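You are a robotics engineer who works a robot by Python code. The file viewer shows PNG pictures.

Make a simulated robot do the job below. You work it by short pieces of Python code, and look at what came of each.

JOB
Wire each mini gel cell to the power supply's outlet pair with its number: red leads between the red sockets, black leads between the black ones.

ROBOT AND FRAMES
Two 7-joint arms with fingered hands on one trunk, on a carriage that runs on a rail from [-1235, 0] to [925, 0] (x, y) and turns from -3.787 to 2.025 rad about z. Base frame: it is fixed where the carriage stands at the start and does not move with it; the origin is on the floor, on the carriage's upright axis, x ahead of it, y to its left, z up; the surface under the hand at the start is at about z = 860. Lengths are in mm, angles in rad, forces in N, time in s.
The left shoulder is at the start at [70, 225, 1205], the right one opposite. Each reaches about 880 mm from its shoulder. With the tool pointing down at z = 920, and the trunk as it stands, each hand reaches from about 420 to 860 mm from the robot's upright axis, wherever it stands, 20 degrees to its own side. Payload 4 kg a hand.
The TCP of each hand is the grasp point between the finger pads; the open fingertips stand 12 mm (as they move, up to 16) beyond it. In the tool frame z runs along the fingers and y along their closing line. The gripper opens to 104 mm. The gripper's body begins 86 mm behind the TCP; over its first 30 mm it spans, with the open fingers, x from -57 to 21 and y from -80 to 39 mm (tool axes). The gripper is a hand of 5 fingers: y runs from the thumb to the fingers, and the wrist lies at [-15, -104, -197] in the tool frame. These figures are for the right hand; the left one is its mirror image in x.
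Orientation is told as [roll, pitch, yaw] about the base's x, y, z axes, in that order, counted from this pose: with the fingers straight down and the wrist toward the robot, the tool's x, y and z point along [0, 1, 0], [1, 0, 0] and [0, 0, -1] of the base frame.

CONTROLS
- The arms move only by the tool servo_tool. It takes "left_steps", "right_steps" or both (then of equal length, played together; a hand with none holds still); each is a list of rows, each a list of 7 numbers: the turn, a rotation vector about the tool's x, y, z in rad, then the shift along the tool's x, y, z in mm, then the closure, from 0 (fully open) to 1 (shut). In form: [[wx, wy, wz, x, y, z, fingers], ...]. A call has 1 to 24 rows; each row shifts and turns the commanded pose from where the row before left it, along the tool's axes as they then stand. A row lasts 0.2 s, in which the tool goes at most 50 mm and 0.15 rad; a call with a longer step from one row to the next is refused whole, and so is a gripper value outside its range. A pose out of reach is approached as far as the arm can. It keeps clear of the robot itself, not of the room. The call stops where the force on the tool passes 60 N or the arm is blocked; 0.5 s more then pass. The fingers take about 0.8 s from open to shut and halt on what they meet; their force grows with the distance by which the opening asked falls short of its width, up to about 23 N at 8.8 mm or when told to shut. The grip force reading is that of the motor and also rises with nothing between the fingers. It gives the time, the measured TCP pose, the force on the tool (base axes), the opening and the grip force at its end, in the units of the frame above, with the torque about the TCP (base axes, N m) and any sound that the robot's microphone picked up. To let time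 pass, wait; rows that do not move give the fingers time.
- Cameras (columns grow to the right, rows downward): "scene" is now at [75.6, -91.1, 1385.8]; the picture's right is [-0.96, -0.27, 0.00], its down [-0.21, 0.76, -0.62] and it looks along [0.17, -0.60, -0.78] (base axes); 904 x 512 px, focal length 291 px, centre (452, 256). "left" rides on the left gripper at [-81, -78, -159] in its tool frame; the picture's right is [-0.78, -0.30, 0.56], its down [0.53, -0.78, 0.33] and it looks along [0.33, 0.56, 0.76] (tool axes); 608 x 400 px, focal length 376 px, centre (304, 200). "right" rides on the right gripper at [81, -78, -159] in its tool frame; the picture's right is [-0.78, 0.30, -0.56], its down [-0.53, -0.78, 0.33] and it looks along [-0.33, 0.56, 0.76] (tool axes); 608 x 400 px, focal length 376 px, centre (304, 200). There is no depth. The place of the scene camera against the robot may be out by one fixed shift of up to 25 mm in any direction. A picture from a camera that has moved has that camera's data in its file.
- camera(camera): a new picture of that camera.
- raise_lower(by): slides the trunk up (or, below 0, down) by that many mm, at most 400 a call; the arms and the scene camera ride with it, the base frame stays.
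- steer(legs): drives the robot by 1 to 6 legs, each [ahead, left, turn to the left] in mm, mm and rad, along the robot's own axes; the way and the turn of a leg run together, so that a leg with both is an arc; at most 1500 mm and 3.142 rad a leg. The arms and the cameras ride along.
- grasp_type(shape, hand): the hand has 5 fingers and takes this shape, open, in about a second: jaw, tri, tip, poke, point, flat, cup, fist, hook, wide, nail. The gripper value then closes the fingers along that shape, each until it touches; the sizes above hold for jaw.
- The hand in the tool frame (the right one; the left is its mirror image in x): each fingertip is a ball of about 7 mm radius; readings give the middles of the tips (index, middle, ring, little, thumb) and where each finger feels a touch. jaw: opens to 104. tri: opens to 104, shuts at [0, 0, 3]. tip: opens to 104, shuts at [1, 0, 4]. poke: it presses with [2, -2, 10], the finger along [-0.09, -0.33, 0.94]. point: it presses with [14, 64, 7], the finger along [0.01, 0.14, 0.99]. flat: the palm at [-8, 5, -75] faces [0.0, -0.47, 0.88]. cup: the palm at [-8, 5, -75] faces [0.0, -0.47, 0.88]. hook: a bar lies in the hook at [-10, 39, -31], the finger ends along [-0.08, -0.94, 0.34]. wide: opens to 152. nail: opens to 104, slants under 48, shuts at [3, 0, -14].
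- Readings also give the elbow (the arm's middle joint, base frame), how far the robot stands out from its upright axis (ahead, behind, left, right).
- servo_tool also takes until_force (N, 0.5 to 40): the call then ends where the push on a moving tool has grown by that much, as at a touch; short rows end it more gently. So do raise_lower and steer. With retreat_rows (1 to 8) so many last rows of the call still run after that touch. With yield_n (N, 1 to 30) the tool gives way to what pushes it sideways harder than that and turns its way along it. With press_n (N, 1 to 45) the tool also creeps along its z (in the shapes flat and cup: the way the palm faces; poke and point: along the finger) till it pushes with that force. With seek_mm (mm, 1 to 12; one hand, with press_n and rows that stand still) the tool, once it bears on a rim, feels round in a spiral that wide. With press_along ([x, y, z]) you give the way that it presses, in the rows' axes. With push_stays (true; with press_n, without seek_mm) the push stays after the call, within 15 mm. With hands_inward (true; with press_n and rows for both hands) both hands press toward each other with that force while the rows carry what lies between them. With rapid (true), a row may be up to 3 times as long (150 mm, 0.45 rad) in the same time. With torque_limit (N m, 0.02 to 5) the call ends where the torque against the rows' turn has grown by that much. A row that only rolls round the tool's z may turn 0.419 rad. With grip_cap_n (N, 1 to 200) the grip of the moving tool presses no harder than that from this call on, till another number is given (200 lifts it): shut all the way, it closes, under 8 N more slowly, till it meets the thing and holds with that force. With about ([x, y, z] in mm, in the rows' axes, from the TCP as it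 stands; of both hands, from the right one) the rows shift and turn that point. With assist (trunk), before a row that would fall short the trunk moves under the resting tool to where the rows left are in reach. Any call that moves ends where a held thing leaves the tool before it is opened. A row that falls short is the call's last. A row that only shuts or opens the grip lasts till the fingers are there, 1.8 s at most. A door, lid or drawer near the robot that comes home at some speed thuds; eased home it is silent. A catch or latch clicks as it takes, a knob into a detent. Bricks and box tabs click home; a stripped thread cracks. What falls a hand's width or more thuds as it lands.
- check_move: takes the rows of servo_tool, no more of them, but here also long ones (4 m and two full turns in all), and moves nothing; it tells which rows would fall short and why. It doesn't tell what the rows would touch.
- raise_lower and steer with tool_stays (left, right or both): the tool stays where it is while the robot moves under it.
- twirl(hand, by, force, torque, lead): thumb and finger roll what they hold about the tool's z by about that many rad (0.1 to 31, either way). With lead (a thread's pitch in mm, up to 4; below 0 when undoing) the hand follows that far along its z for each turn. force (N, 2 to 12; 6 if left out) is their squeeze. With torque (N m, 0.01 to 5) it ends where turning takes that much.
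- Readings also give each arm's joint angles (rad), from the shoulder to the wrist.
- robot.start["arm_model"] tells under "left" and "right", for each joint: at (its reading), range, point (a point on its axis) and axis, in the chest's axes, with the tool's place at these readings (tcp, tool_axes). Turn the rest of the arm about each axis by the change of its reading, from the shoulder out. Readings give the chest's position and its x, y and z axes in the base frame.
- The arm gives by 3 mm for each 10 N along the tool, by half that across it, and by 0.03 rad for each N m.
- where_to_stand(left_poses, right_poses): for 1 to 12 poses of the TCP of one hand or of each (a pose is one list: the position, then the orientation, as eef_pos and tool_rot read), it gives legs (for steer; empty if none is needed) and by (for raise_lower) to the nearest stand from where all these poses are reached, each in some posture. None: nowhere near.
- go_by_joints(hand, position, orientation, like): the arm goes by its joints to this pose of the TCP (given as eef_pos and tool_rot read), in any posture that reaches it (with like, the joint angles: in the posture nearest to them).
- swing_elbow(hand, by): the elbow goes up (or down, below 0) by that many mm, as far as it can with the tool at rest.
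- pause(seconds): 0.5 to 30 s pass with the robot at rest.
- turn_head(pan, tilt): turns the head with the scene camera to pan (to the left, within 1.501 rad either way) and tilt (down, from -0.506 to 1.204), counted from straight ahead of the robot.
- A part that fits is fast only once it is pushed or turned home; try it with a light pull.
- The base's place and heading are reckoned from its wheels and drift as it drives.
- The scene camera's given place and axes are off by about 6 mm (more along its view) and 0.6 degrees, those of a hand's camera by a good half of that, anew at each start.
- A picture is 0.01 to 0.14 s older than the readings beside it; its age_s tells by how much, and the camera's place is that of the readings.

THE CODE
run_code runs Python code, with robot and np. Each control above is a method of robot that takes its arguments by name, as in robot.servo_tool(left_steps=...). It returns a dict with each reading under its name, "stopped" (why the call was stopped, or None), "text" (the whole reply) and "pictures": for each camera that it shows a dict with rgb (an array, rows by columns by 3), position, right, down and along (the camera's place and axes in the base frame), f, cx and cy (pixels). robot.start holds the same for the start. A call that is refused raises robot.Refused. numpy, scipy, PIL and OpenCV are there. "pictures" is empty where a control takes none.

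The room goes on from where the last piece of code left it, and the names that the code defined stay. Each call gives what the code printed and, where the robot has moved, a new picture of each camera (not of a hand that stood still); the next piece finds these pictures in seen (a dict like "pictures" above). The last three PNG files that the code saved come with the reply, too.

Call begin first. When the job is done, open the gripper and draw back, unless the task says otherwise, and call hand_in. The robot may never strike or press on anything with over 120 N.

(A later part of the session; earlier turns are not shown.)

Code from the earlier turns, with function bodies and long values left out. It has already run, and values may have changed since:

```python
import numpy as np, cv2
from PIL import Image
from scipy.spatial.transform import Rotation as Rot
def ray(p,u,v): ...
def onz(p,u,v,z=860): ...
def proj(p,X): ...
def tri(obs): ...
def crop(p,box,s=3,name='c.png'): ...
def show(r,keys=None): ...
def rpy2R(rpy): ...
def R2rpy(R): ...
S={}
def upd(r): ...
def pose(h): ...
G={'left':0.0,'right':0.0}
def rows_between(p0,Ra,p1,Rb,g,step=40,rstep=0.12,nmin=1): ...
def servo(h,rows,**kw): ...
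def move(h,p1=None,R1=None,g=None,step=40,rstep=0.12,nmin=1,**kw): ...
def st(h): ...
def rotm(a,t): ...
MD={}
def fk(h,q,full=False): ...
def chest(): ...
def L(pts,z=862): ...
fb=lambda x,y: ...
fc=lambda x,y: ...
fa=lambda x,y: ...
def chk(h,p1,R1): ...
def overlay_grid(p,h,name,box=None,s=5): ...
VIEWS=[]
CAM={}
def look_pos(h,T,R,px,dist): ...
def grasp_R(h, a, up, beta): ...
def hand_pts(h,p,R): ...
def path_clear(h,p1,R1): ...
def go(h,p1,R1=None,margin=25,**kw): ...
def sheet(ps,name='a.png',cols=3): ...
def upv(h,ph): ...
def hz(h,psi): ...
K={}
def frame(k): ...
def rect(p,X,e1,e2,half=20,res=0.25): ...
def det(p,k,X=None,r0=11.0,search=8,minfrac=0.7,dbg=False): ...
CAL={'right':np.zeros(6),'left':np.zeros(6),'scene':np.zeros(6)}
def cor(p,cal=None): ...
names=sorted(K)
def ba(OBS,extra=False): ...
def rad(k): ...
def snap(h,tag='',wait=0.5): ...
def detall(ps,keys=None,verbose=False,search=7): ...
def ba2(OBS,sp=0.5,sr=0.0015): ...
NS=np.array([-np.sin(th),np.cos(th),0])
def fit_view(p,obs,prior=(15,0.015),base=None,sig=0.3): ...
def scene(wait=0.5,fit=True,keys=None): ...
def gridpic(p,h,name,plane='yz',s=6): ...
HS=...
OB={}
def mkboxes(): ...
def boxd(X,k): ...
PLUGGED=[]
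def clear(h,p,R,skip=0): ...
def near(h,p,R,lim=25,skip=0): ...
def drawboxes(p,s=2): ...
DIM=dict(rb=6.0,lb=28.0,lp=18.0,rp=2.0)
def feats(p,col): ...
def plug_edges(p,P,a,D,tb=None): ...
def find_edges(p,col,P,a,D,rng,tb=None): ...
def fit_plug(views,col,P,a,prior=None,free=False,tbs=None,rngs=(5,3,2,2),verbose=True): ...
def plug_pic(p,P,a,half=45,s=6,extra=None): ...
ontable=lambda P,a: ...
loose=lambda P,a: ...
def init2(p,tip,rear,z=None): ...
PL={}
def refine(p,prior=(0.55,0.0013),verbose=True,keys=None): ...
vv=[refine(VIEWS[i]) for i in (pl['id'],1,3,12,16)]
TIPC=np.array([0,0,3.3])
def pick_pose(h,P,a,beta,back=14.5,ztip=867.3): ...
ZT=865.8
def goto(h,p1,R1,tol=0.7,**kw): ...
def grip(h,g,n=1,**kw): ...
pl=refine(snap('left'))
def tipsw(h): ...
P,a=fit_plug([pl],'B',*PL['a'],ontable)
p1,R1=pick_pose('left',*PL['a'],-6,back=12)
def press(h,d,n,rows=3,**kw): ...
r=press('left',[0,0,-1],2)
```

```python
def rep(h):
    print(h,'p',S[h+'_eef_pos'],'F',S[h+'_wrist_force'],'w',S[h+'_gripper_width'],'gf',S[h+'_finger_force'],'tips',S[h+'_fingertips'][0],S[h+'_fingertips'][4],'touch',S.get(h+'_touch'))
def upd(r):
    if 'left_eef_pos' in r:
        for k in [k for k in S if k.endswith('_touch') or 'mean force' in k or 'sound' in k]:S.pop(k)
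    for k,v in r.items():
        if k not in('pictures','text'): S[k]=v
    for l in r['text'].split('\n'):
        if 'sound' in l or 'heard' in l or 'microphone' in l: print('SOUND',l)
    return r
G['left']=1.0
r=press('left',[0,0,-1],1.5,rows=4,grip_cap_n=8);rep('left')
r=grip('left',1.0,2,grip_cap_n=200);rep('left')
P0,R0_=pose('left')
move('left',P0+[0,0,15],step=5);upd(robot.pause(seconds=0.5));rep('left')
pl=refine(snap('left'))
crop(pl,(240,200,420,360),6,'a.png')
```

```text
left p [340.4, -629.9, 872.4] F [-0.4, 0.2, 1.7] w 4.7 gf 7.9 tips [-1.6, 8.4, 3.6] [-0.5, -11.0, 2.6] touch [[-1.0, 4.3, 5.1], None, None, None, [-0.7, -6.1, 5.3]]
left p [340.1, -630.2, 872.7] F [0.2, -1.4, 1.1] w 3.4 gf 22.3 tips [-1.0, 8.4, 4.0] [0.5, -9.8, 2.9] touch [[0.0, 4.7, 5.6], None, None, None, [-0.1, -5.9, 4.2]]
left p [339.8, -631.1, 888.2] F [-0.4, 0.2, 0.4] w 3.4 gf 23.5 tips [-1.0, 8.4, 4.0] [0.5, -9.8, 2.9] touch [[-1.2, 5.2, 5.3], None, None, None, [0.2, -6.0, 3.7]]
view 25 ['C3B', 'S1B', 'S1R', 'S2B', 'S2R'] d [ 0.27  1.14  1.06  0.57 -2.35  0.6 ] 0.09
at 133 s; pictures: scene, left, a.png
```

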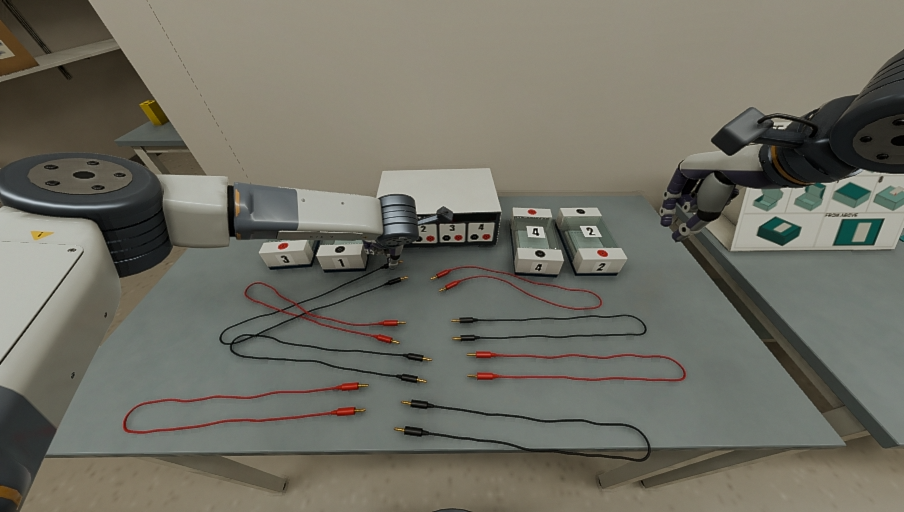

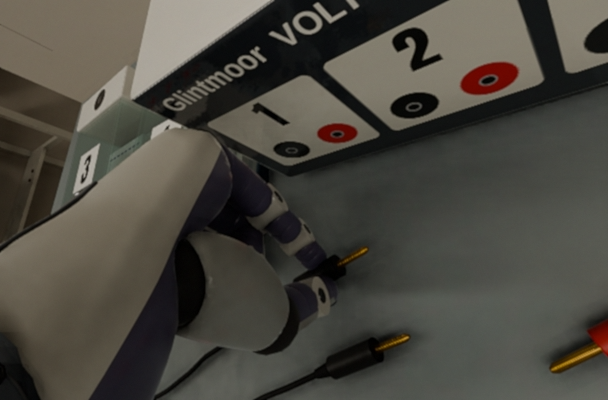

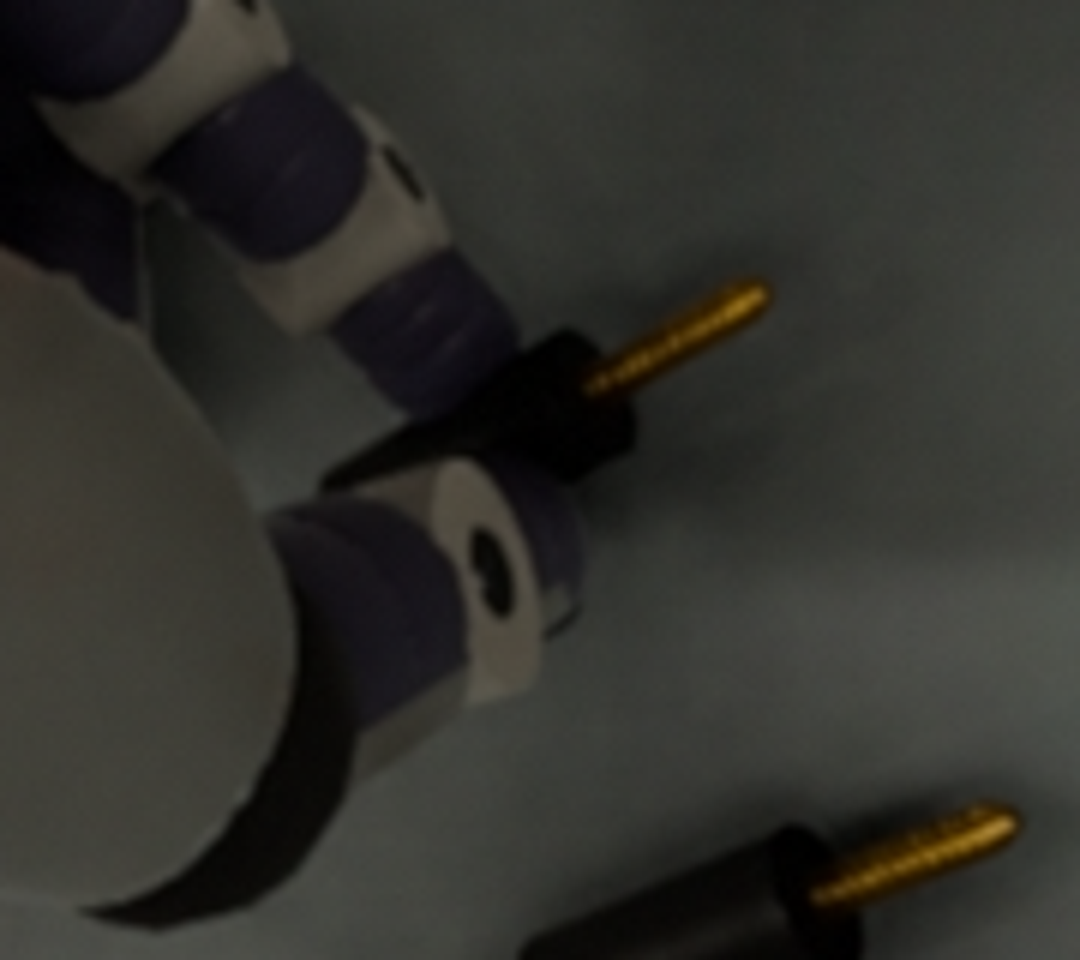

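```python
Pn=np.array([268,-637,ZT]);an=np.array([-0.98,-0.2,0]);an/=np.linalg.norm(an)
print(near('left',*pick_pose('left',Pn,an,40),skip=2))
p1,R1=pick_pose('left',Pn,an,-6,back=12,ztip=869.3)
goto('left',p1+[0,0,14],R1,margin=5,step=15)
goto('left',p1+[0,0,2],R1,margin=0,step=5);rep('left')
press('left',[0,0,-1],1.5);rep('left')
grip('left',0.8);rep('left')
move('left',pose('left')[0]+[0,0,60],step=15)
pl=refine(snap('left'))
PL['a']=fit_plug([pl],'B',Pn,an,ontable);PL['b']=fit_plug([pl],'B',*PL['b'],ontable)
sheet([plug_pic(pl,*PL['a']),plug_pic(pl,*PL['b'])],cols=2)
```

```text
{'c1': (15, 23), 'supply': (21, 4), 'table': (11, 7)}
left p [279.7, -638.4, 879.0] F [0.2, 1.1, 4.9] w 3.4 gf 0.1 tips [-1.5, 4.0, 2.5] [0.1, -4.8, 0.4] touch None
left p [280.0, -637.3, 878.7] F [1.1, 0.0, 2.0] w 2.5 gf 4.7 tips [-2.2, 4.5, 2.2] [-0.5, -5.9, 2.2] touch None
left p [279.8, -636.8, 879.0] F [-0.1, -0.2, 0.4] w 19.4 gf 0.0 tips [0.8, 16.9, 4.3] [0.5, -18.7, 2.2] touch None
view 26 ['S2B', 'S2R', 'S3B', 'S3R', 'S4B'] d [-1.23  0.21 -0.32  0.05 -1.26  0.53] 0.06
plug [ 269.51 -636.3   865.75] [-0.97 -0.24  0.01] edges 43 / 43 med 0.19 px 
plug [ 312.67 -597.67  865.76] [-0.93 -0.37  0.02] edges 43 / 43 med 0.17 px
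at 142 s; pictures: scene, left, a.png
```

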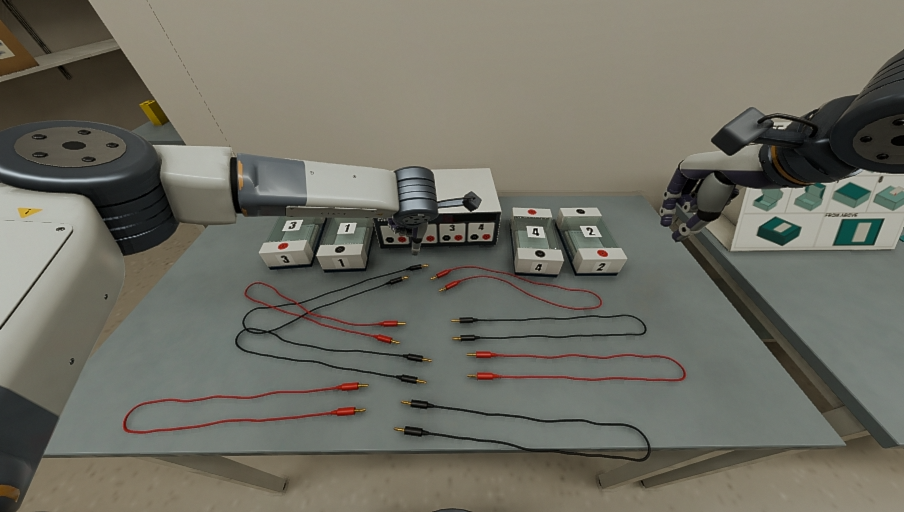

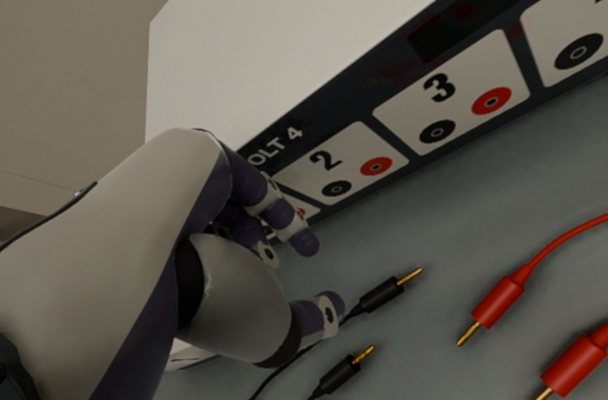

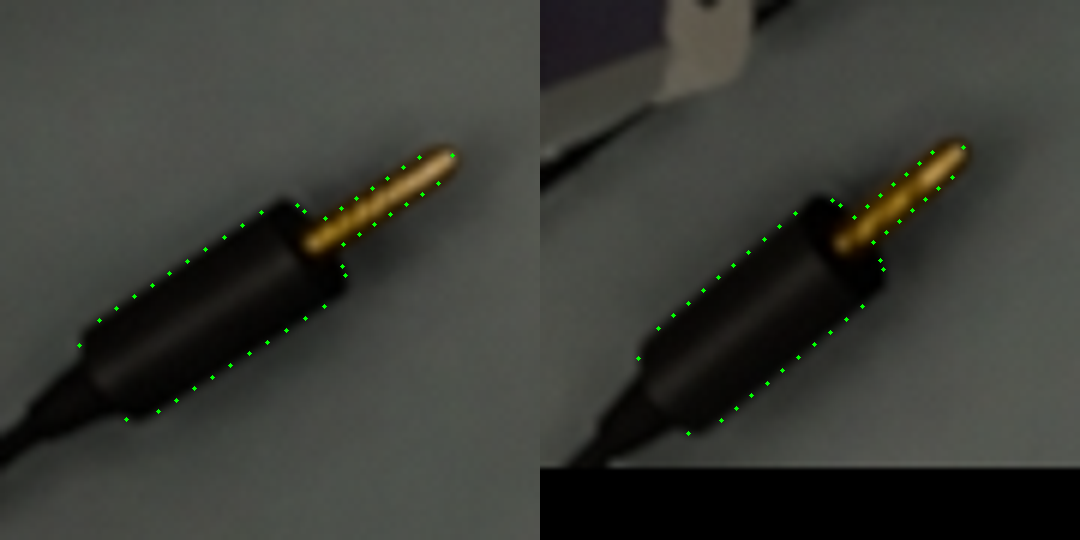

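```python
go('left',[420,-540,1020],grasp_R('left',[-0.97,-0.24,0],[0,0,1],np.radians(20)))
go('right',[120,-500,1350],rpy2R([0,0,-np.pi/2]))
go('right',[80,-500,1370],rpy2R([0,0,-0.72]))
upd(robot.turn_head(pan=0,tilt=0.2))
upd(robot.grasp_type(shape='nail',hand='right'))
grip('right',0.78);rep('right')
p=scene();gridpic(p,'right','a.png','yz')
grip('right',0.92);rep('right')
p=scene();gridpic(p,'right','b.png','yz')
go('right',[120,-500,1350],rpy2R([0,0,-np.pi/2]))
p=scene();gridpic(p,'right','c.png','xz')
```

```text
NOT MOVED, clearance (13, 'supply', 4, np.float64(0.0))
right p [78.4, -498.2, 1370.9] F [-0.9, 0.1, 0.2] w 22.1 gf 0.0 tips [2.5, 17.9, -14.5] [2.6, -18.6, -15.1] touch None
scene fit 12 0.07 [ 0.02 -0.49  0.62]
right p [78.4, -498.2, 1370.9] F [0.9, 0.1, 0.6] w 8.8 gf 0.1 tips [4.2, 10.0, -13.7] [3.5, -11.9, -15.4] touch None
scene fit 12 0.07 [ 0.03 -0.5   0.61]
scene fit 12 0.08 [-0.32 -0.65  0.75]
at 156 s; pictures: scene, right, a.png, b.png, c.png
```

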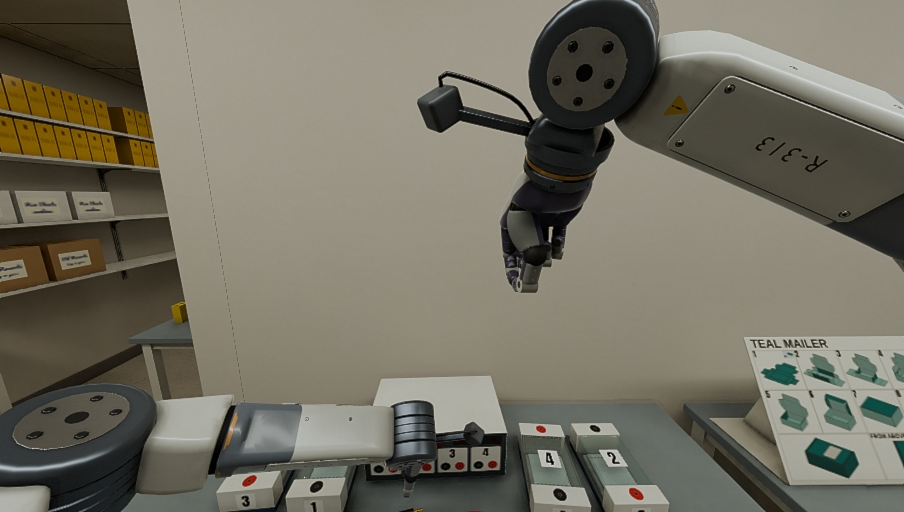

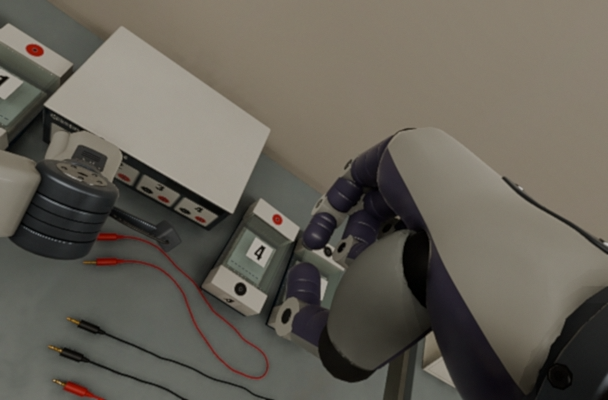

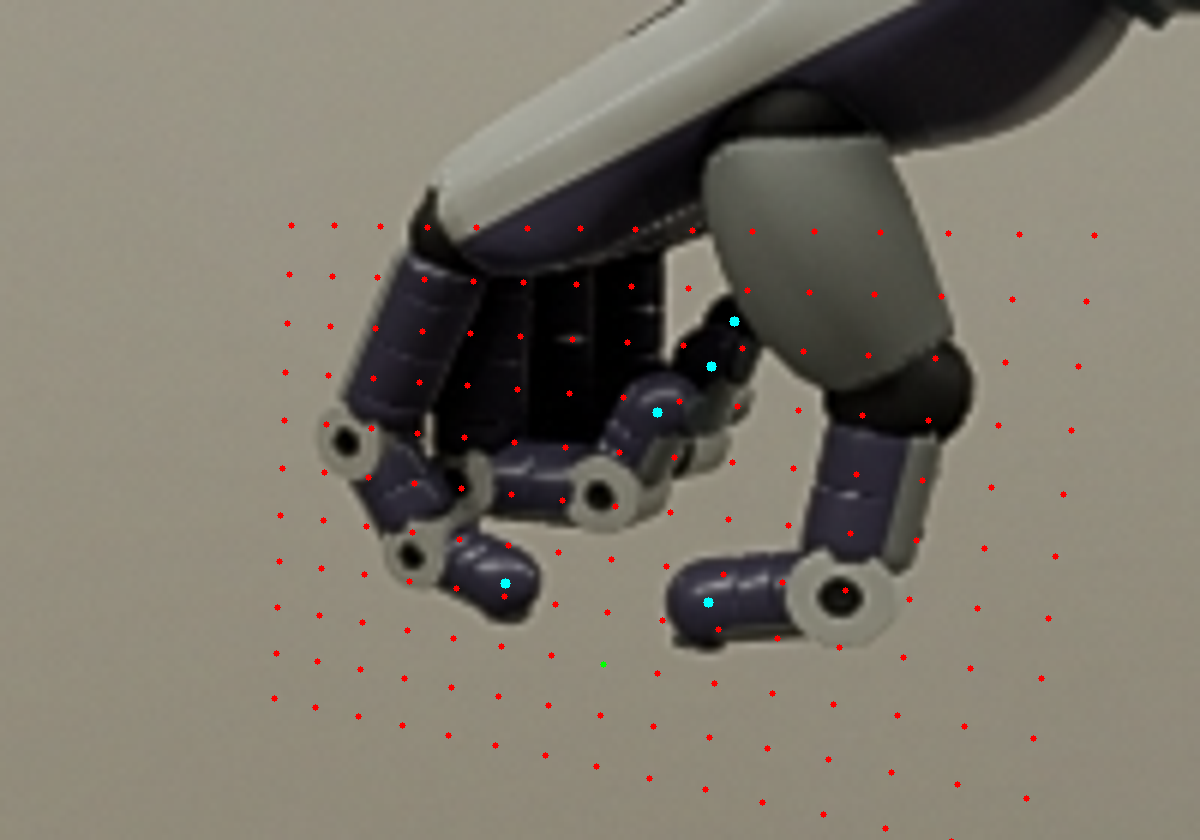

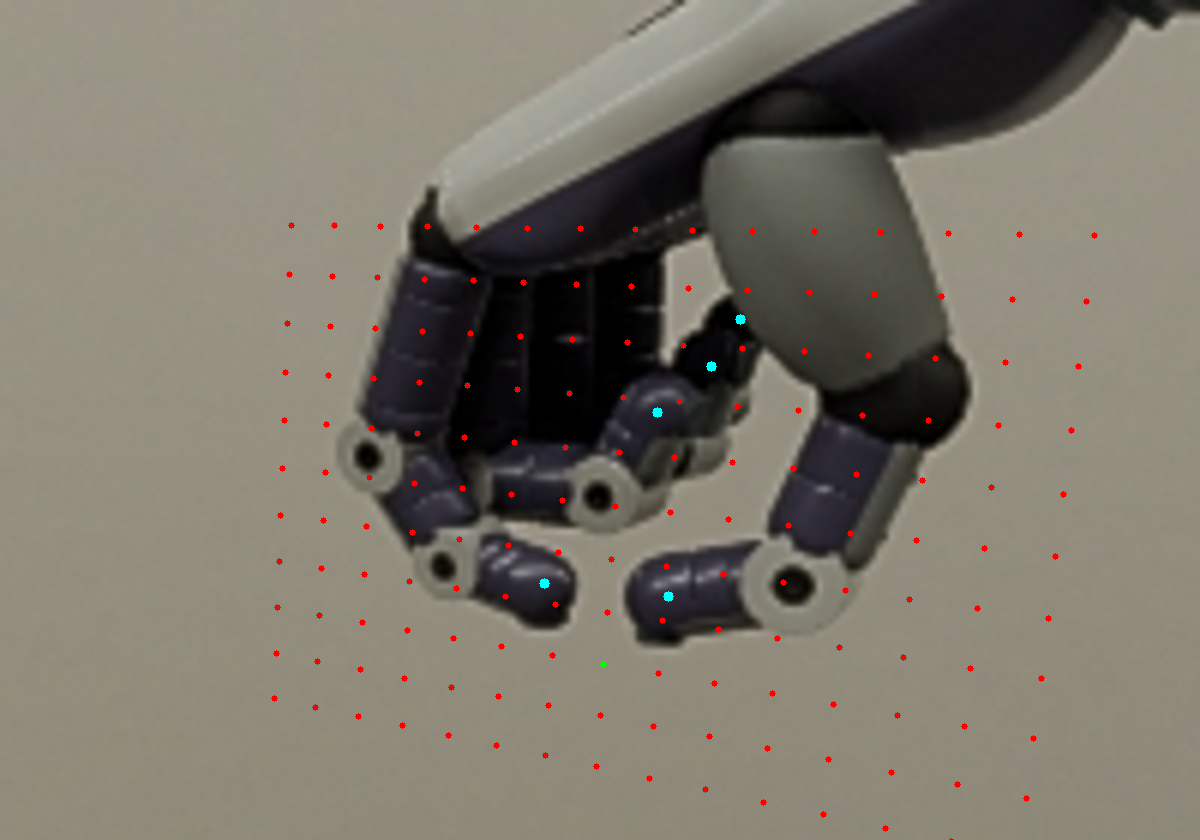

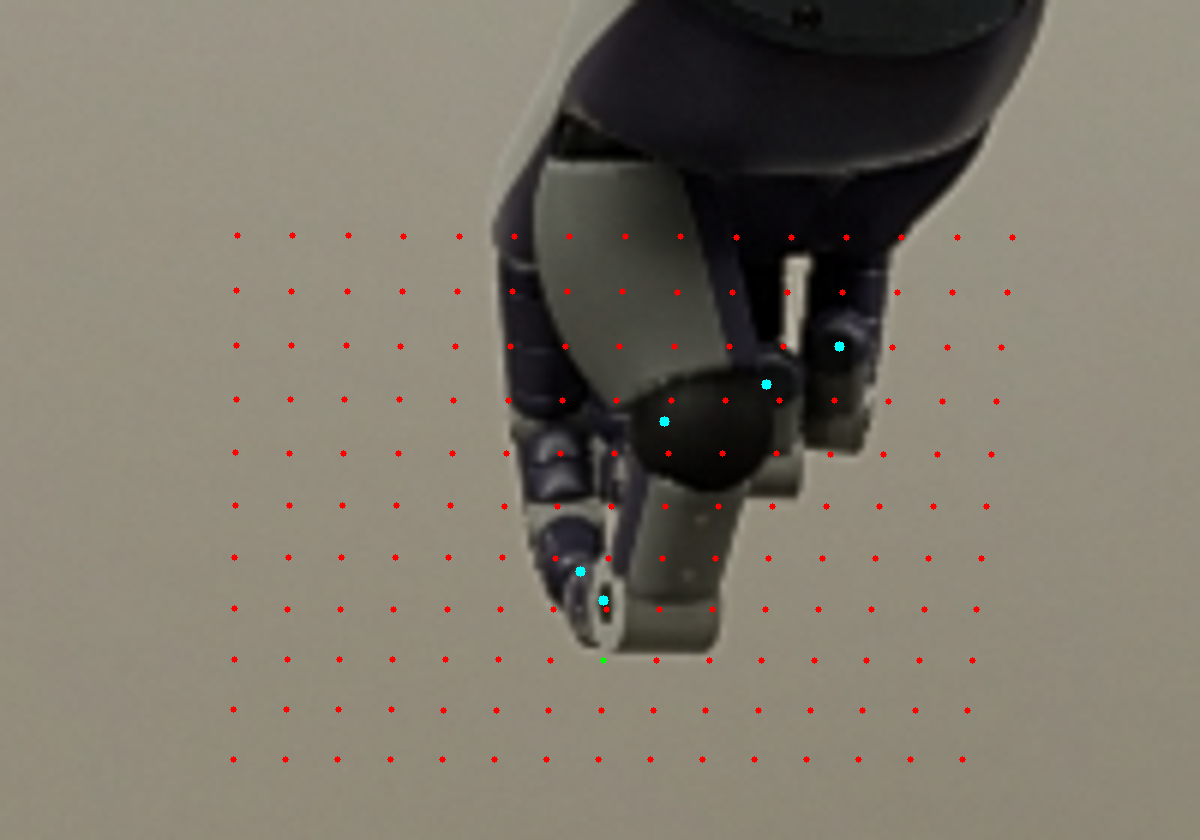

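```python
go('right',[0,-480,1250],rpy2R([0,0,-np.pi/2]))
go('right',[-120,-480,1120],rpy2R([0,0,-np.pi/2]))
upd(robot.turn_head(pan=0,tilt=0.8))
def hover(h,nm,col,beta,back=14,g=0.76):
    p1,R1=pick_pose(h,*PL[nm],beta,back=back,ztip=869.3);print('clear',near(h,p1,R1,skip=2))
    if abs(G[h]-g)>0.01:grip(h,g)
    if go(h,p1+[0,0,60],R1,margin=5) is None:return None
    goto(h,p1+[0,0,22],R1,margin=5,step=15)
    pl=refine(snap(h));PL[nm]=fit_plug([pl],col,*PL[nm],ontable,rngs=(4,2,2))
    return pl
def descend(h,nm,beta,back=14,n=2):
    p1,R1=pick_pose(h,*PL[nm],beta,back=back,ztip=869.3)
    goto(h,p1+[0,0,4],R1,margin=0,step=6,tol=0.5)
    press(h,[0,0,-1],n,rows=4);rep(h);print('tips',tipsw(h),'want',p1)
pl=hover('left','a','B',40)
descend('left','a',40)
G['left']=1.0
press('left',[0,0,-1],2,rows=4,grip_cap_n=6);rep('left')
move('left',pose('left')[0]+[0,0,7],step=4)
ims=[]
for t in (0.5,3,5,10,10,10):
    pl=snap('left',wait=t);rep('left');ims.append(np.array(Image.fromarray(pl['rgb']).crop((280,215,400,315)).resize((600,500),Image.BICUBIC)))
sheet(ims)
```

```text
clear {'c1': (15, 23), 'supply': (23, 4), 'table': (13, 7)}
view 30 ['C1R', 'S2B', 'S2R', 'S3B', 'S3R', 'S4B', 'S4R'] d [ 0.83  1.96 -0.11 -0.89  1.3  -0.68] 0.07
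plug [ 269.5  -636.5   865.72] [-0.97 -0.23  0.  ] edges 36 / 43 med 0.25 px 
left p [285.7, -632.6, 873.3] F [-0.6, 0.0, 0.3] w 22.5 gf 0.0 tips [-0.1, 18.8, 3.7] [0.1, -20.7, 2.9] touch None
tips [array([ 287.68, -651.44,  870.4 ]), array([ 279.14, -612.87,  871.16])] want [ 285.17 -632.73  871.83]
left p [285.7, -632.4, 873.1] F [-0.2, 0.4, 2.2] w 5.4 gf 5.8 tips [-1.5, 9.3, 4.5] [-0.4, -10.8, 3.2] touch [[-0.7, 3.9, 5.0], None, None, None, [1.2, -5.9, 4.3]]
left p [286.2, -632.3, 880.9] F [0.4, 0.7, -0.5] w 5.6 gf 6.0 tips [-1.5, 9.3, 4.5] [-0.4, -10.8, 3.2] touch [[1.2, 4.0, 5.4], None, None, None, [1.6, -5.0, 4.9]]
left p [286.2, -632.2, 880.8] F [0.3, -0.5, 0.4] w 5.6 gf 6.8 tips [-1.5, 9.3, 4.5] [-0.4, -10.8, 3.2] touch [[0.5, 3.9, 6.0], None, None, None, [1.9, -4.6, 5.0]]
left p [286.2, -632.2, 880.8] F [-0.7, 0.3, 0.2] w 5.6 gf 6.3 tips [-1.5, 9.3, 4.5] [-0.4, -10.8, 3.2] touch [[1.0, 3.7, 6.1], None, None, None, [1.7, -4.5, 4.4]]
left p [286.2, -632.2, 880.8] F [0.6, -0.1, 0.6] w 4.4 gf 5.9 tips [-1.5, 9.3, 4.5] [0.3, -9.9, 3.7] touch [[1.1, 4.8, 6.3], None, None, None, [2.6, -5.0, 4.9]]
left p [286.2, -632.2, 880.8] F [0.3, 0.1, -0.1] w 4.4 gf 5.9 tips [-1.5, 9.3, 4.5] [0.3, -9.9, 3.7] touch [[1.2, 4.9, 6.9], None, None, None, [2.2, -5.2, 5.7]]
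left p [286.2, -632.2, 880.8] F [-0.6, 0.2, 0.3] w 4.4 gf 5.8 tips [-1.5, 9.3, 4.5] [0.3, -9.9, 3.7] touch [[0.8, 4.9, 6.1], None, None, None, [1.5, -5.8, 5.4]]
at 212 s; pictures: scene, right, left, a.png
```

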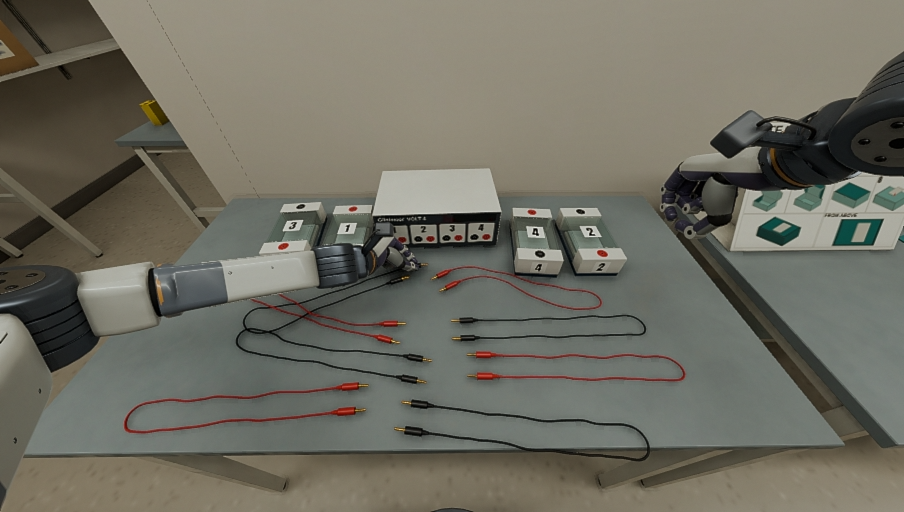

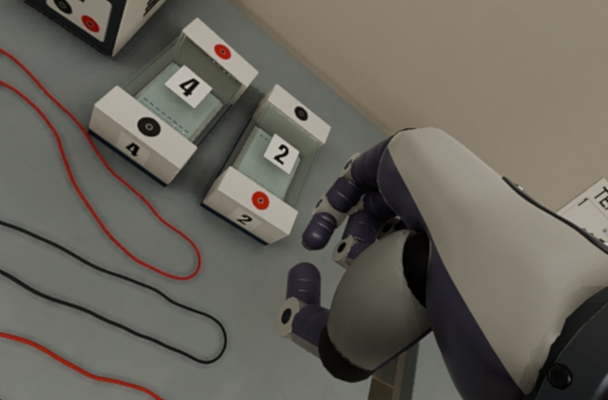

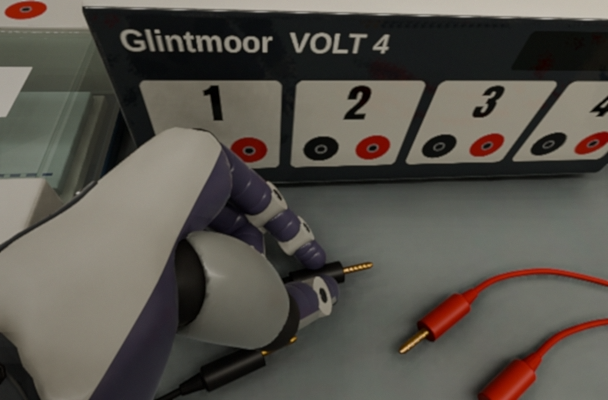

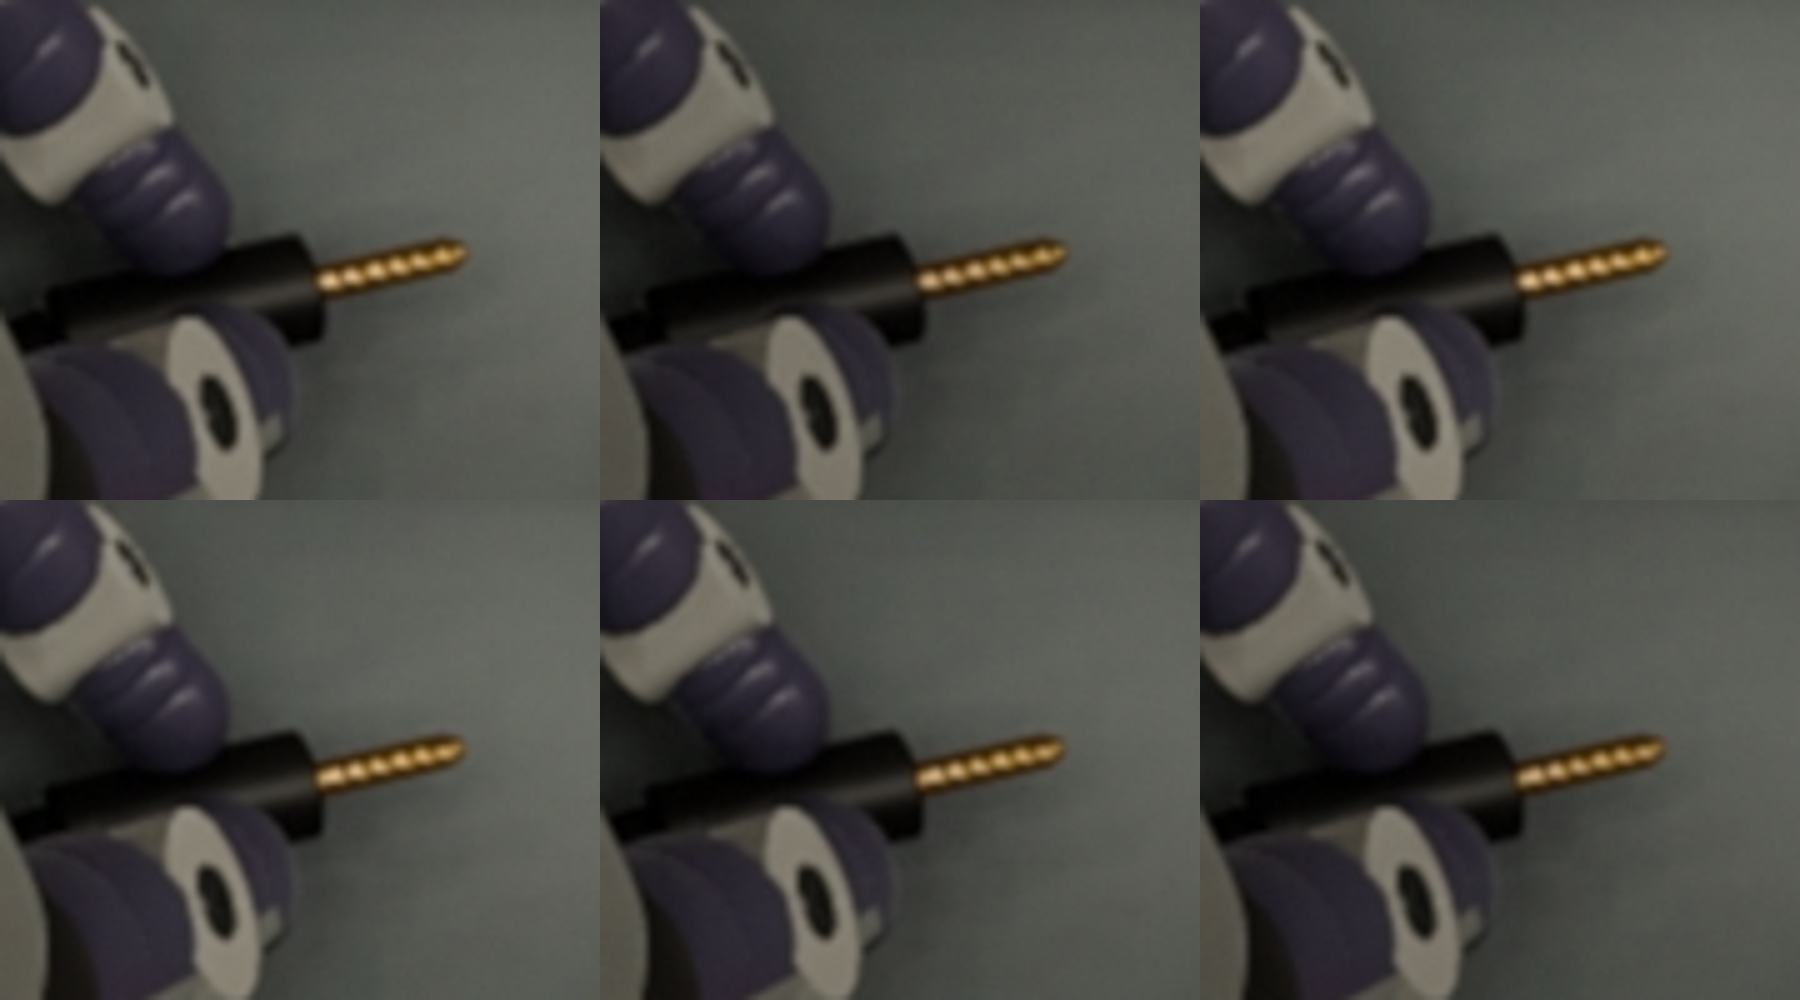

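```python
move('left',pose('left')[0]+[0,0,-6.5],step=3);rep('left')
grip('left',0.78);rep('left')
for n in (2,4,7):
    press('left',[0,0,-1],n,rows=8);rep('left');print(S.get('left_mean force'),tipsw('left'))
```

```text
left p [285.9, -633.4, 875.8] F [0.1, 0.3, 0.0] w 4.4 gf 5.6 tips [-1.5, 9.3, 4.5] [0.3, -9.9, 3.7] touch [[1.0, 4.9, 6.1], None, None, None, [2.1, -5.0, 5.3]]
left p [286.0, -633.4, 875.6] F [-0.3, 0.2, -0.3] w 22.8 gf 0.1 tips [0.0, 19.0, 3.9] [-0.4, -19.8, 3.5] touch None
left p [285.5, -632.2, 872.7] F [-0.1, 0.0, 3.2] w 22.0 gf 0.0 tips [0.0, 19.0, 3.9] [0.2, -18.7, 2.7] touch [[5.8, 19.7, 11.0], None, None, None, [6.4, -20.8, 11.5]]
[-0.13, 0.13, 1.57] [array([ 287.41, -651.25,  869.61]), array([ 279.65, -614.35,  870.62])]
left p [285.3, -632.2, 872.6] F [0.0, -0.1, 4.6] w 22.5 gf 0.0 tips [0.2, 17.4, 3.6] [0.2, -18.7, 2.7] touch [[5.4, 19.3, 11.4], None, None, None, [5.5, -21.2, 11.7]]
[0.14, -0.03, 4.11] [array([ 287.27, -649.6 ,  869.6 ]), array([ 279.36, -614.38,  870.54])]
left p [285.9, -632.7, 872.5] F [-0.1, -0.6, 6.8] w 23.2 gf 0.2 tips [0.2, 17.4, 3.6] [0.0, -20.1, 3.1] touch [[5.3, 18.9, 11.4], None, None, None, [5.5, -20.9, 12.7]]
[0.61, -0.22, 6.47] [array([ 287.81, -650.11,  869.52]), array([ 279.29, -613.6 ,  870.26])]
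at 220 s; pictures: scene, left
```

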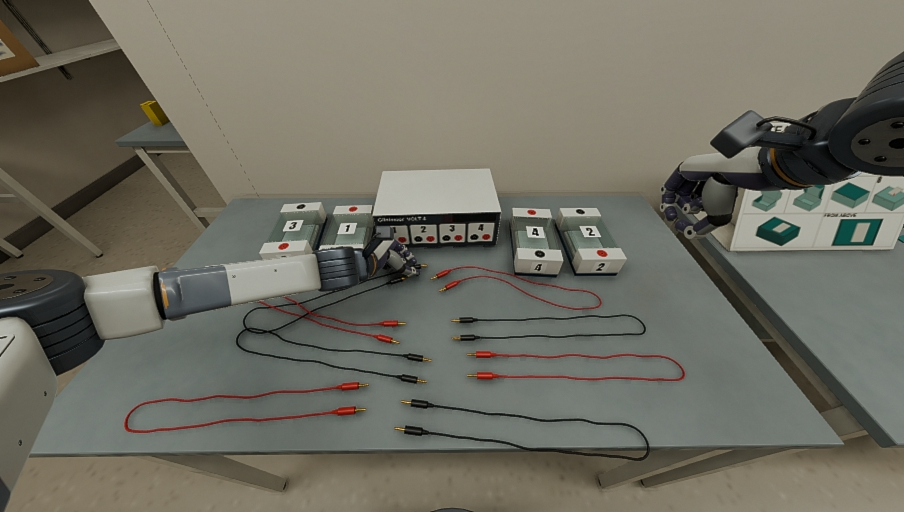

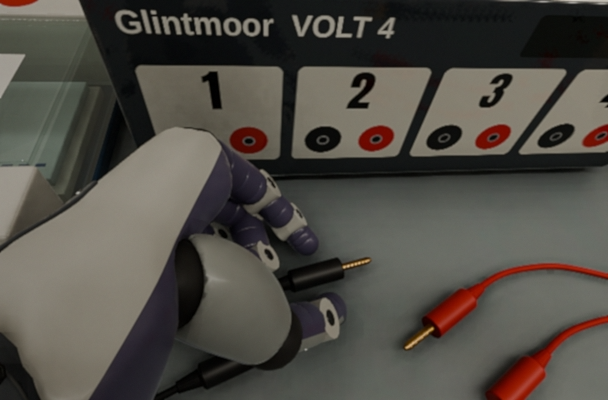

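```python
move('left',pose('left')[0]+[0,0,3],step=3)
upd(robot.grasp_type(shape='tip',hand='right'));grip('right',0.85)
def ik(h,p,R,q0,ch=None,iters=60,mid=0.02):
    c,C=ch or chest();pt=C.T@(np.array(p)-c);Rt=C.T@R;q=np.array(q0,float);lo,hi=MD[h]['rng'].T
    for it in range(iters):
        P,Rr,pts,axs=fk(h,q,True)
        e=np.r_[(pt-P)/300,Rot.from_matrix(Rt@Rr.T).as_rotvec()]
        if np.linalg.norm(e)<1e-3 and it>8:break
        J=np.vstack([np.cross(axs,P-pts).T/300,axs.T])
        Ji=J.T@np.linalg.inv(J@J.T+1e-3*np.eye(6))
        u=(q-(lo+hi)/2)/((hi-lo)/2)
        dq=Ji@e+(np.eye(7)-Ji@J)@(-mid*10*u**5)
        q=np.clip(q+dq*min(1,0.4/np.abs(dq).max()),lo+0.01,hi-0.01)
    P,Rr,pts,axs=fk(h,q,True)
    err=np.linalg.norm(np.r_[(pt-P)/300,Rot.from_matrix(Rt@Rr.T).as_rotvec()])
    return q,err,np.minimum(q-lo,hi-q).min(),pts@C.T+c
def occluded(h,p,R,cam,T,skip=0,pad=3):
    X=hand_pts(h,p,R)[skip:];d=T-cam;L=np.linalg.norm(d);d=d/L;t=np.clip((X-cam)@d,0,L)
    return (np.linalg.norm(X-cam-t[:,None]*d,axis=1)-HS[skip:,3]).min()<pad
def find_observer(o,T,others,axis_want,n=4000,seed=0,dmin=230,dmax=330,top=6):
    # others: list of (p,R) of the working hand; axis_want: direction to be seen across
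    rng=np.random.default_rng(seed);h='left' if o=='right' else 'right';c,Rc=CAM[o];out=[]
    Y=np.concatenate([hand_pts(h,*pr) for pr in others]);Yr=np.tile(HS[:,3],len(others))
    q0=np.array(S[o+'_joint angles']);s=1 if o=='right' else -1
    cand=[]
    for i in range(n):
        R=rpy2R([rng.uniform(-1,1),rng.uniform(-1.2,0.3),-np.pi/2+s*rng.uniform(-0.5,1.4)])
        px=np.array([rng.uniform(60,250),rng.uniform(50,300)])
        if o=='left':px[0]=608-px[0]
        D=rng.uniform(dmin,dmax);p=look_pos(o,T,R,px,D);cam=p+R@c;v=(T-cam)/D
        if abs(v@axis_want)>0.6:continue
        X=hand_pts(o,p,R)
        if min((boxd(X,k)-HS[:,3]).min() for k in OB)<45:continue
        if (np.linalg.norm(X[:,None]-Y[None],axis=2)-HS[:,3][:,None]-Yr[None]).min()<50:continue
        if occluded(h,*others[0],cam,T):continue
        if min(boxd(cam+np.linspace(0,0.97,30)[:,None]*(T-cam),k).min() for k in OB)<2:continue
        cand.append((D/np.sqrt(1-(v@axis_want)**2),p,R,v,px))
    cand.sort(key=lambda x:x[0])
    for sc,p,R,v,px in cand[:80]:
        q,err,mar,pts=ik(o,p,R,q0)
        if err<0.003 and mar>0.2 and pts[3:5,2].min()>1030: out.append((sc,p,R,v,px,q,mar))
        if len(out)>=top:break
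    return out
def sup_R(h,roll,beta):
    e=np.cross(NS,[0,0,1.]);s=1 if h=='right' else -1;r=np.radians(roll)
    return grasp_R(h,-NS,-s*e*np.sin(r)+np.array([0,0,np.cos(r)]),np.radians(beta))
Rs=sup_R('left',10,40);k='S1B';pw=K[k]+NS*38
print(near('left',K[k]+NS*14,Rs),chk('left',pw,Rs)[:40])
obs=find_observer('right',K[k]+NS*10,[(pw,Rs),pose('left')],np.array([0,0,1.]))
for o in obs:print(round(o[0]),o[1],R2rpy(o[2]),o[3],o[4],o[5],round(o[6],2),chk('right',o[1],o[2])[:50])
```

```text
{'c1': (5, 4), 'supply': (4, 1)} every row is in reach
left fingertips at
at 223 s; pictures: scene, right
```

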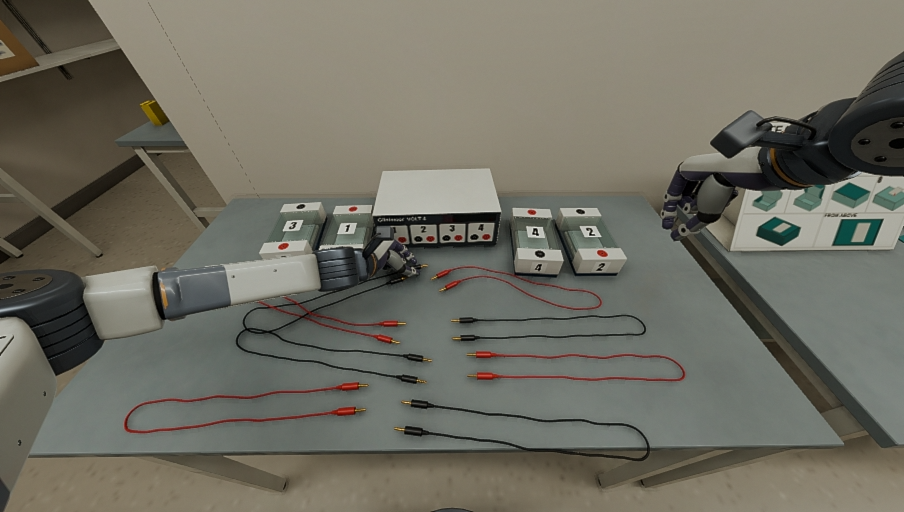

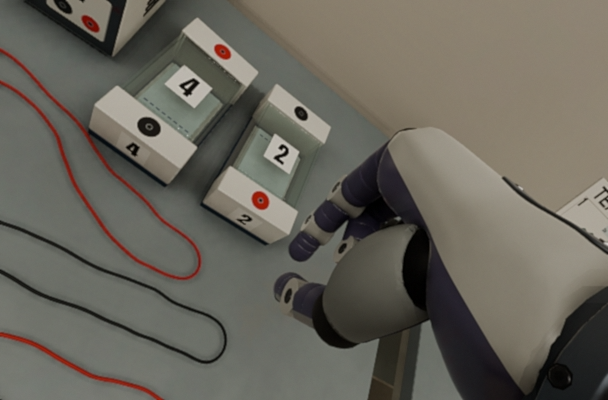

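```python
def find_observer(o,T,others,axis_want,n=3000,seed=0,dmin=230,dmax=400,top=6,maxdot=0.65,gap=45):
    rng=np.random.default_rng(seed);h='left' if o=='right' else 'right';c,Rc=CAM[o];out=[]
    Y=np.concatenate([hand_pts(h,*pr) for pr in others]);Yr=np.tile(HS[:,3],len(others))
    q0=np.array(S[o+'_joint angles']);s=1 if o=='right' else -1
    cand=[];cnt=np.zeros(6,int);Rn=rpy2R([0,0,-np.pi/2])
    while cnt[0]<n:
        v=rng.normal(size=3);v/=np.linalg.norm(v)
        if v[2]>-0.1 or v[0]*s<-0.1 or v[1]>0.3 or abs(v@axis_want)>maxdot:continue
        px=np.array([rng.uniform(60,330),rng.uniform(50,330)])
        if px[0]>240 and px[1]>130:continue
        if o=='left':px[0]=608-px[0]
        d=Rc@np.array([(px[0]-304)/375.7,(px[1]-200)/375.7,1]);d/=np.linalg.norm(d)
        R=Rot.from_rotvec(v*rng.uniform(-np.pi,np.pi)).as_matrix()@Rot.align_vectors([v],[d])[0].as_matrix()
        if Rot.from_matrix(Rn.T@R).magnitude()>2.0:continue
        cnt[0]+=1
        D=rng.uniform(dmin,dmax);cam=T-v*D;p=cam-R@c
        X=hand_pts(o,p,R)
        if min((boxd(X,k)-HS[:,3]).min() for k in OB)<40:continue
        cnt[1]+=1
        if (np.linalg.norm(X[:,None]-Y[None],axis=2)-HS[:,3][:,None]-Yr[None]).min()<gap:continue
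        cnt[2]+=1
        if occluded(h,*others[0],cam,T):continue
        cnt[3]+=1
        if min(boxd(cam+np.linspace(0,0.95,30)[:,None]*(T-cam),k).min() for k in OB)<2:continue
        cnt[4]+=1
        cand.append((D/np.sqrt(1-(v@axis_want)**2),p,R,v,px))
    cand.sort(key=lambda x:x[0])
    for sc,p,R,v,px in cand[:150]:
        q,err,mar,pts=ik(o,p,R,q0)
        if err<0.003 and mar>0.15 and pts[3:5,2].min()>1010: out.append((sc,p,R,v,px,q,mar))
        if len(out)>=top:break
    print(cnt)
    return out
for roll in (-15,-8,0,10):print(roll,near('left',K[k]+NS*14,sup_R('left',roll,40)))
Rs=sup_R('left',0,40)
obs=find_observer('right',K[k]+NS*10,[(pw,Rs),pose('left')],np.array([0,0,1.]))
for o in obs:print(round(o[0]),o[1],R2rpy(o[2]),o[3],o[4],o[5],round(o[6],2),chk('right',o[1],o[2])[:50])
```

```text
-15 {'c1': (19, 13), 'supply': (4, 1)}
-8 {'c1': (15, 13), 'supply': (4, 1)}
0 {'c1': (10, 13), 'supply': (4, 1)}
10 {'c1': (5, 4), 'supply': (4, 1)}
[3000  830   28   15   15    0]
444 [ 147.08 -666.65 1075.06] [-0.83 -0.45 -0.03] [ 0.73 -0.49 -0.47] [ 70.19 106.25] [ 1.67  0.76 -1.83  1.72 -2.61  0.05 -2.8 ] 0.2 every row is in reach
right fingertips at the last
446 [ 118.8  -694.16 1052.53] [-0.63 -0.57 -0.13] [ 0.8  -0.41 -0.45] [ 66.08 104.  ] [ 1.77  0.7  -2.08  1.52 -2.37 -0.24 -2.75] 0.25 every row is in reach
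right fingertips at the last
484 [ 139.26 -605.25  981.33] [ 0.05  1.02 -3.12] [ 0.79 -0.01 -0.61] [ 69.82 319.97] [ 1.45  0.6  -1.49  1.46 -1.44  1.28 -0.74] 0.73 every row is in reach
right fingertips at the last
502 [ 171.96 -642.65 1011.39] [ 0.31  1.23 -2.95] [ 0.78  0.03 -0.62] [188.32 257.7 ] [ 1.42  0.57 -1.43  1.39 -1.38  1.09 -0.79] 0.92 every row is in reach
right fingertips at the last
at 223 s; pictures: scene
```

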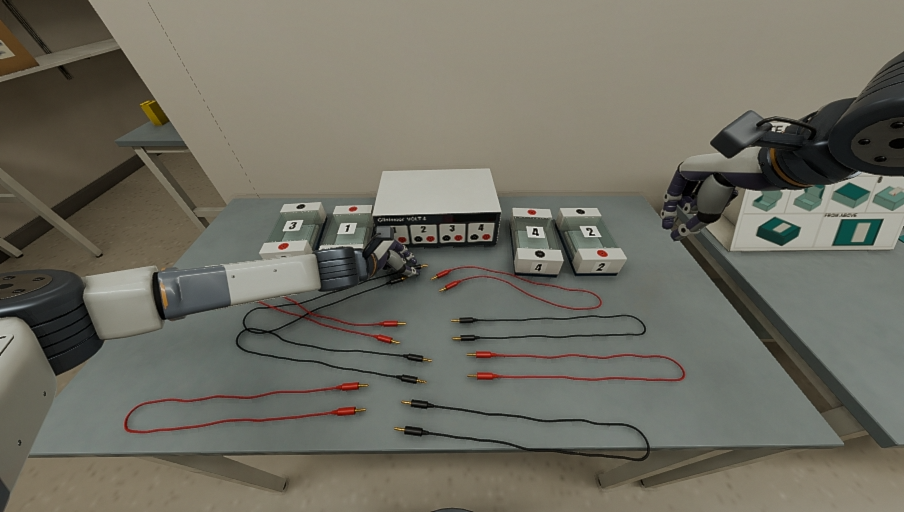

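```python
o=obs[1];OBSP=(o[1]+[-15,0,5],o[2])
go('right',[20,-600,1120],rpy2R([-0.3,-0.3,-0.9]))
go('right',*OBSP);st('right')
move('left',pose('left')[0]+[0,0,18],step=6)
pl=refine(snap('left'));PL['a']=fit_plug([pl],'B',*PL['a'],ontable,rngs=(4,2,2))
INH={}
def descend(h,nm,beta,back=14,n=2.5):
    p1,R1=pick_pose(h,*PL[nm],beta,back=back,ztip=870.0)
    goto(h,p1+[0,0,2.5],R1,margin=0,step=6,tol=0.5)
    press(h,[0,0,-1],n,rows=7);rep(h);print('want',p1)
def pinch(h,nm,cap=6,lift=25):
    G[h]=1.0
    press(h,[0,0,-1],2.5,rows=4,grip_cap_n=cap);rep(h)
    p,R=pose(h);P,a=PL[nm];Pt=R.T@(P-p);at=R.T@a
    t=S.get(h+'_touch')
    if t and t[0] and t[4]:
        y=(t[0][1]+t[4][1])/2;Pt[1]=y;at[1]=0;at/=np.linalg.norm(at)
    INH[h]=(Pt,at);print('in hand',Pt,at)
    move(h,p+[0,0,lift],step=6);rep(h)
def held(h):
    p,R=pose(h);return p+R@INH[h][0],R@INH[h][1]
def align_R(R,at,want):
    a=R@at;ax=np.cross(a,want);s=np.linalg.norm(ax)
    return R if s<1e-9 else Rot.from_rotvec(ax/s*np.arctan2(s,a@want)).as_matrix()@R
def at_socket(h,k,gap,Rn,off=(0,0)):
    e1,e2,n=frame(k);Pt,at=INH[h];R=align_R(Rn,at,-n)
    return K[k]+e1*off[0]+e2*off[1]+n*(18+gap)-R@Pt,R
descend('left','a',40,back=15)
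pinch('left','a',lift=35)
p1,R1=at_socket('left','S1B',25,sup_R('left',0,40));print(p1,path_clear('left',p1,R1))
```

```text
right [104.0, -694.2, 1057.1] [-0.627, -0.566, -0.127] F [0.4, 0.2, 0.2] w 16.8 gf 0.0 q [1.871, 0.686, -2.232, 1.52, -2.183, -0.325, -2.866] elb [-227.9, -329.4, 1275.2]
view 37 ['C1R', 'S2B', 'S2R', 'S3B', 'S3R', 'S4B', 'S4R'] d [-0.06  0.53 -0.22 -0.08 -0.54 -2.26] 0.06
plug [ 271.11 -636.55  865.69] [-0.96 -0.27 -0.  ] edges 38 / 43 med 0.35 px 
left p [287.7, -632.3, 872.5] F [0.2, 0.6, 3.2] w 23.4 gf 0.1 tips [0.3, 19.4, 3.8] [-1.5, -19.3, 2.8] touch [[4.9, 18.9, 10.8], None, None, None, [5.4, -21.2, 11.4]]
want [ 287.59 -631.91  872.53]
left p [287.5, -631.8, 872.3] F [-0.7, 0.3, 1.9] w 6.5 gf 6.2 tips [-0.5, 8.9, 4.1] [-1.0, -12.7, 3.1] touch [[0.0, 5.9, 4.4], None, None, None, [1.7, -6.5, 6.3]]
in hand [-8.76 -0.3  16.06] [-0.76  0.    0.65]
left p [288.2, -630.9, 903.9] F [0.9, 0.9, -0.8] w 5.2 gf 3.1 tips [-0.5, 8.9, 4.1] [-0.2, -12.3, 2.8] touch [[0.2, 3.9, 6.1], None, None, None, [1.1, -7.2, 5.1]]
[ 346.52 -635.4   906.05] (15, 'c1', 22, np.float64(0.08))
at 237 s; pictures: scene, right, left
```

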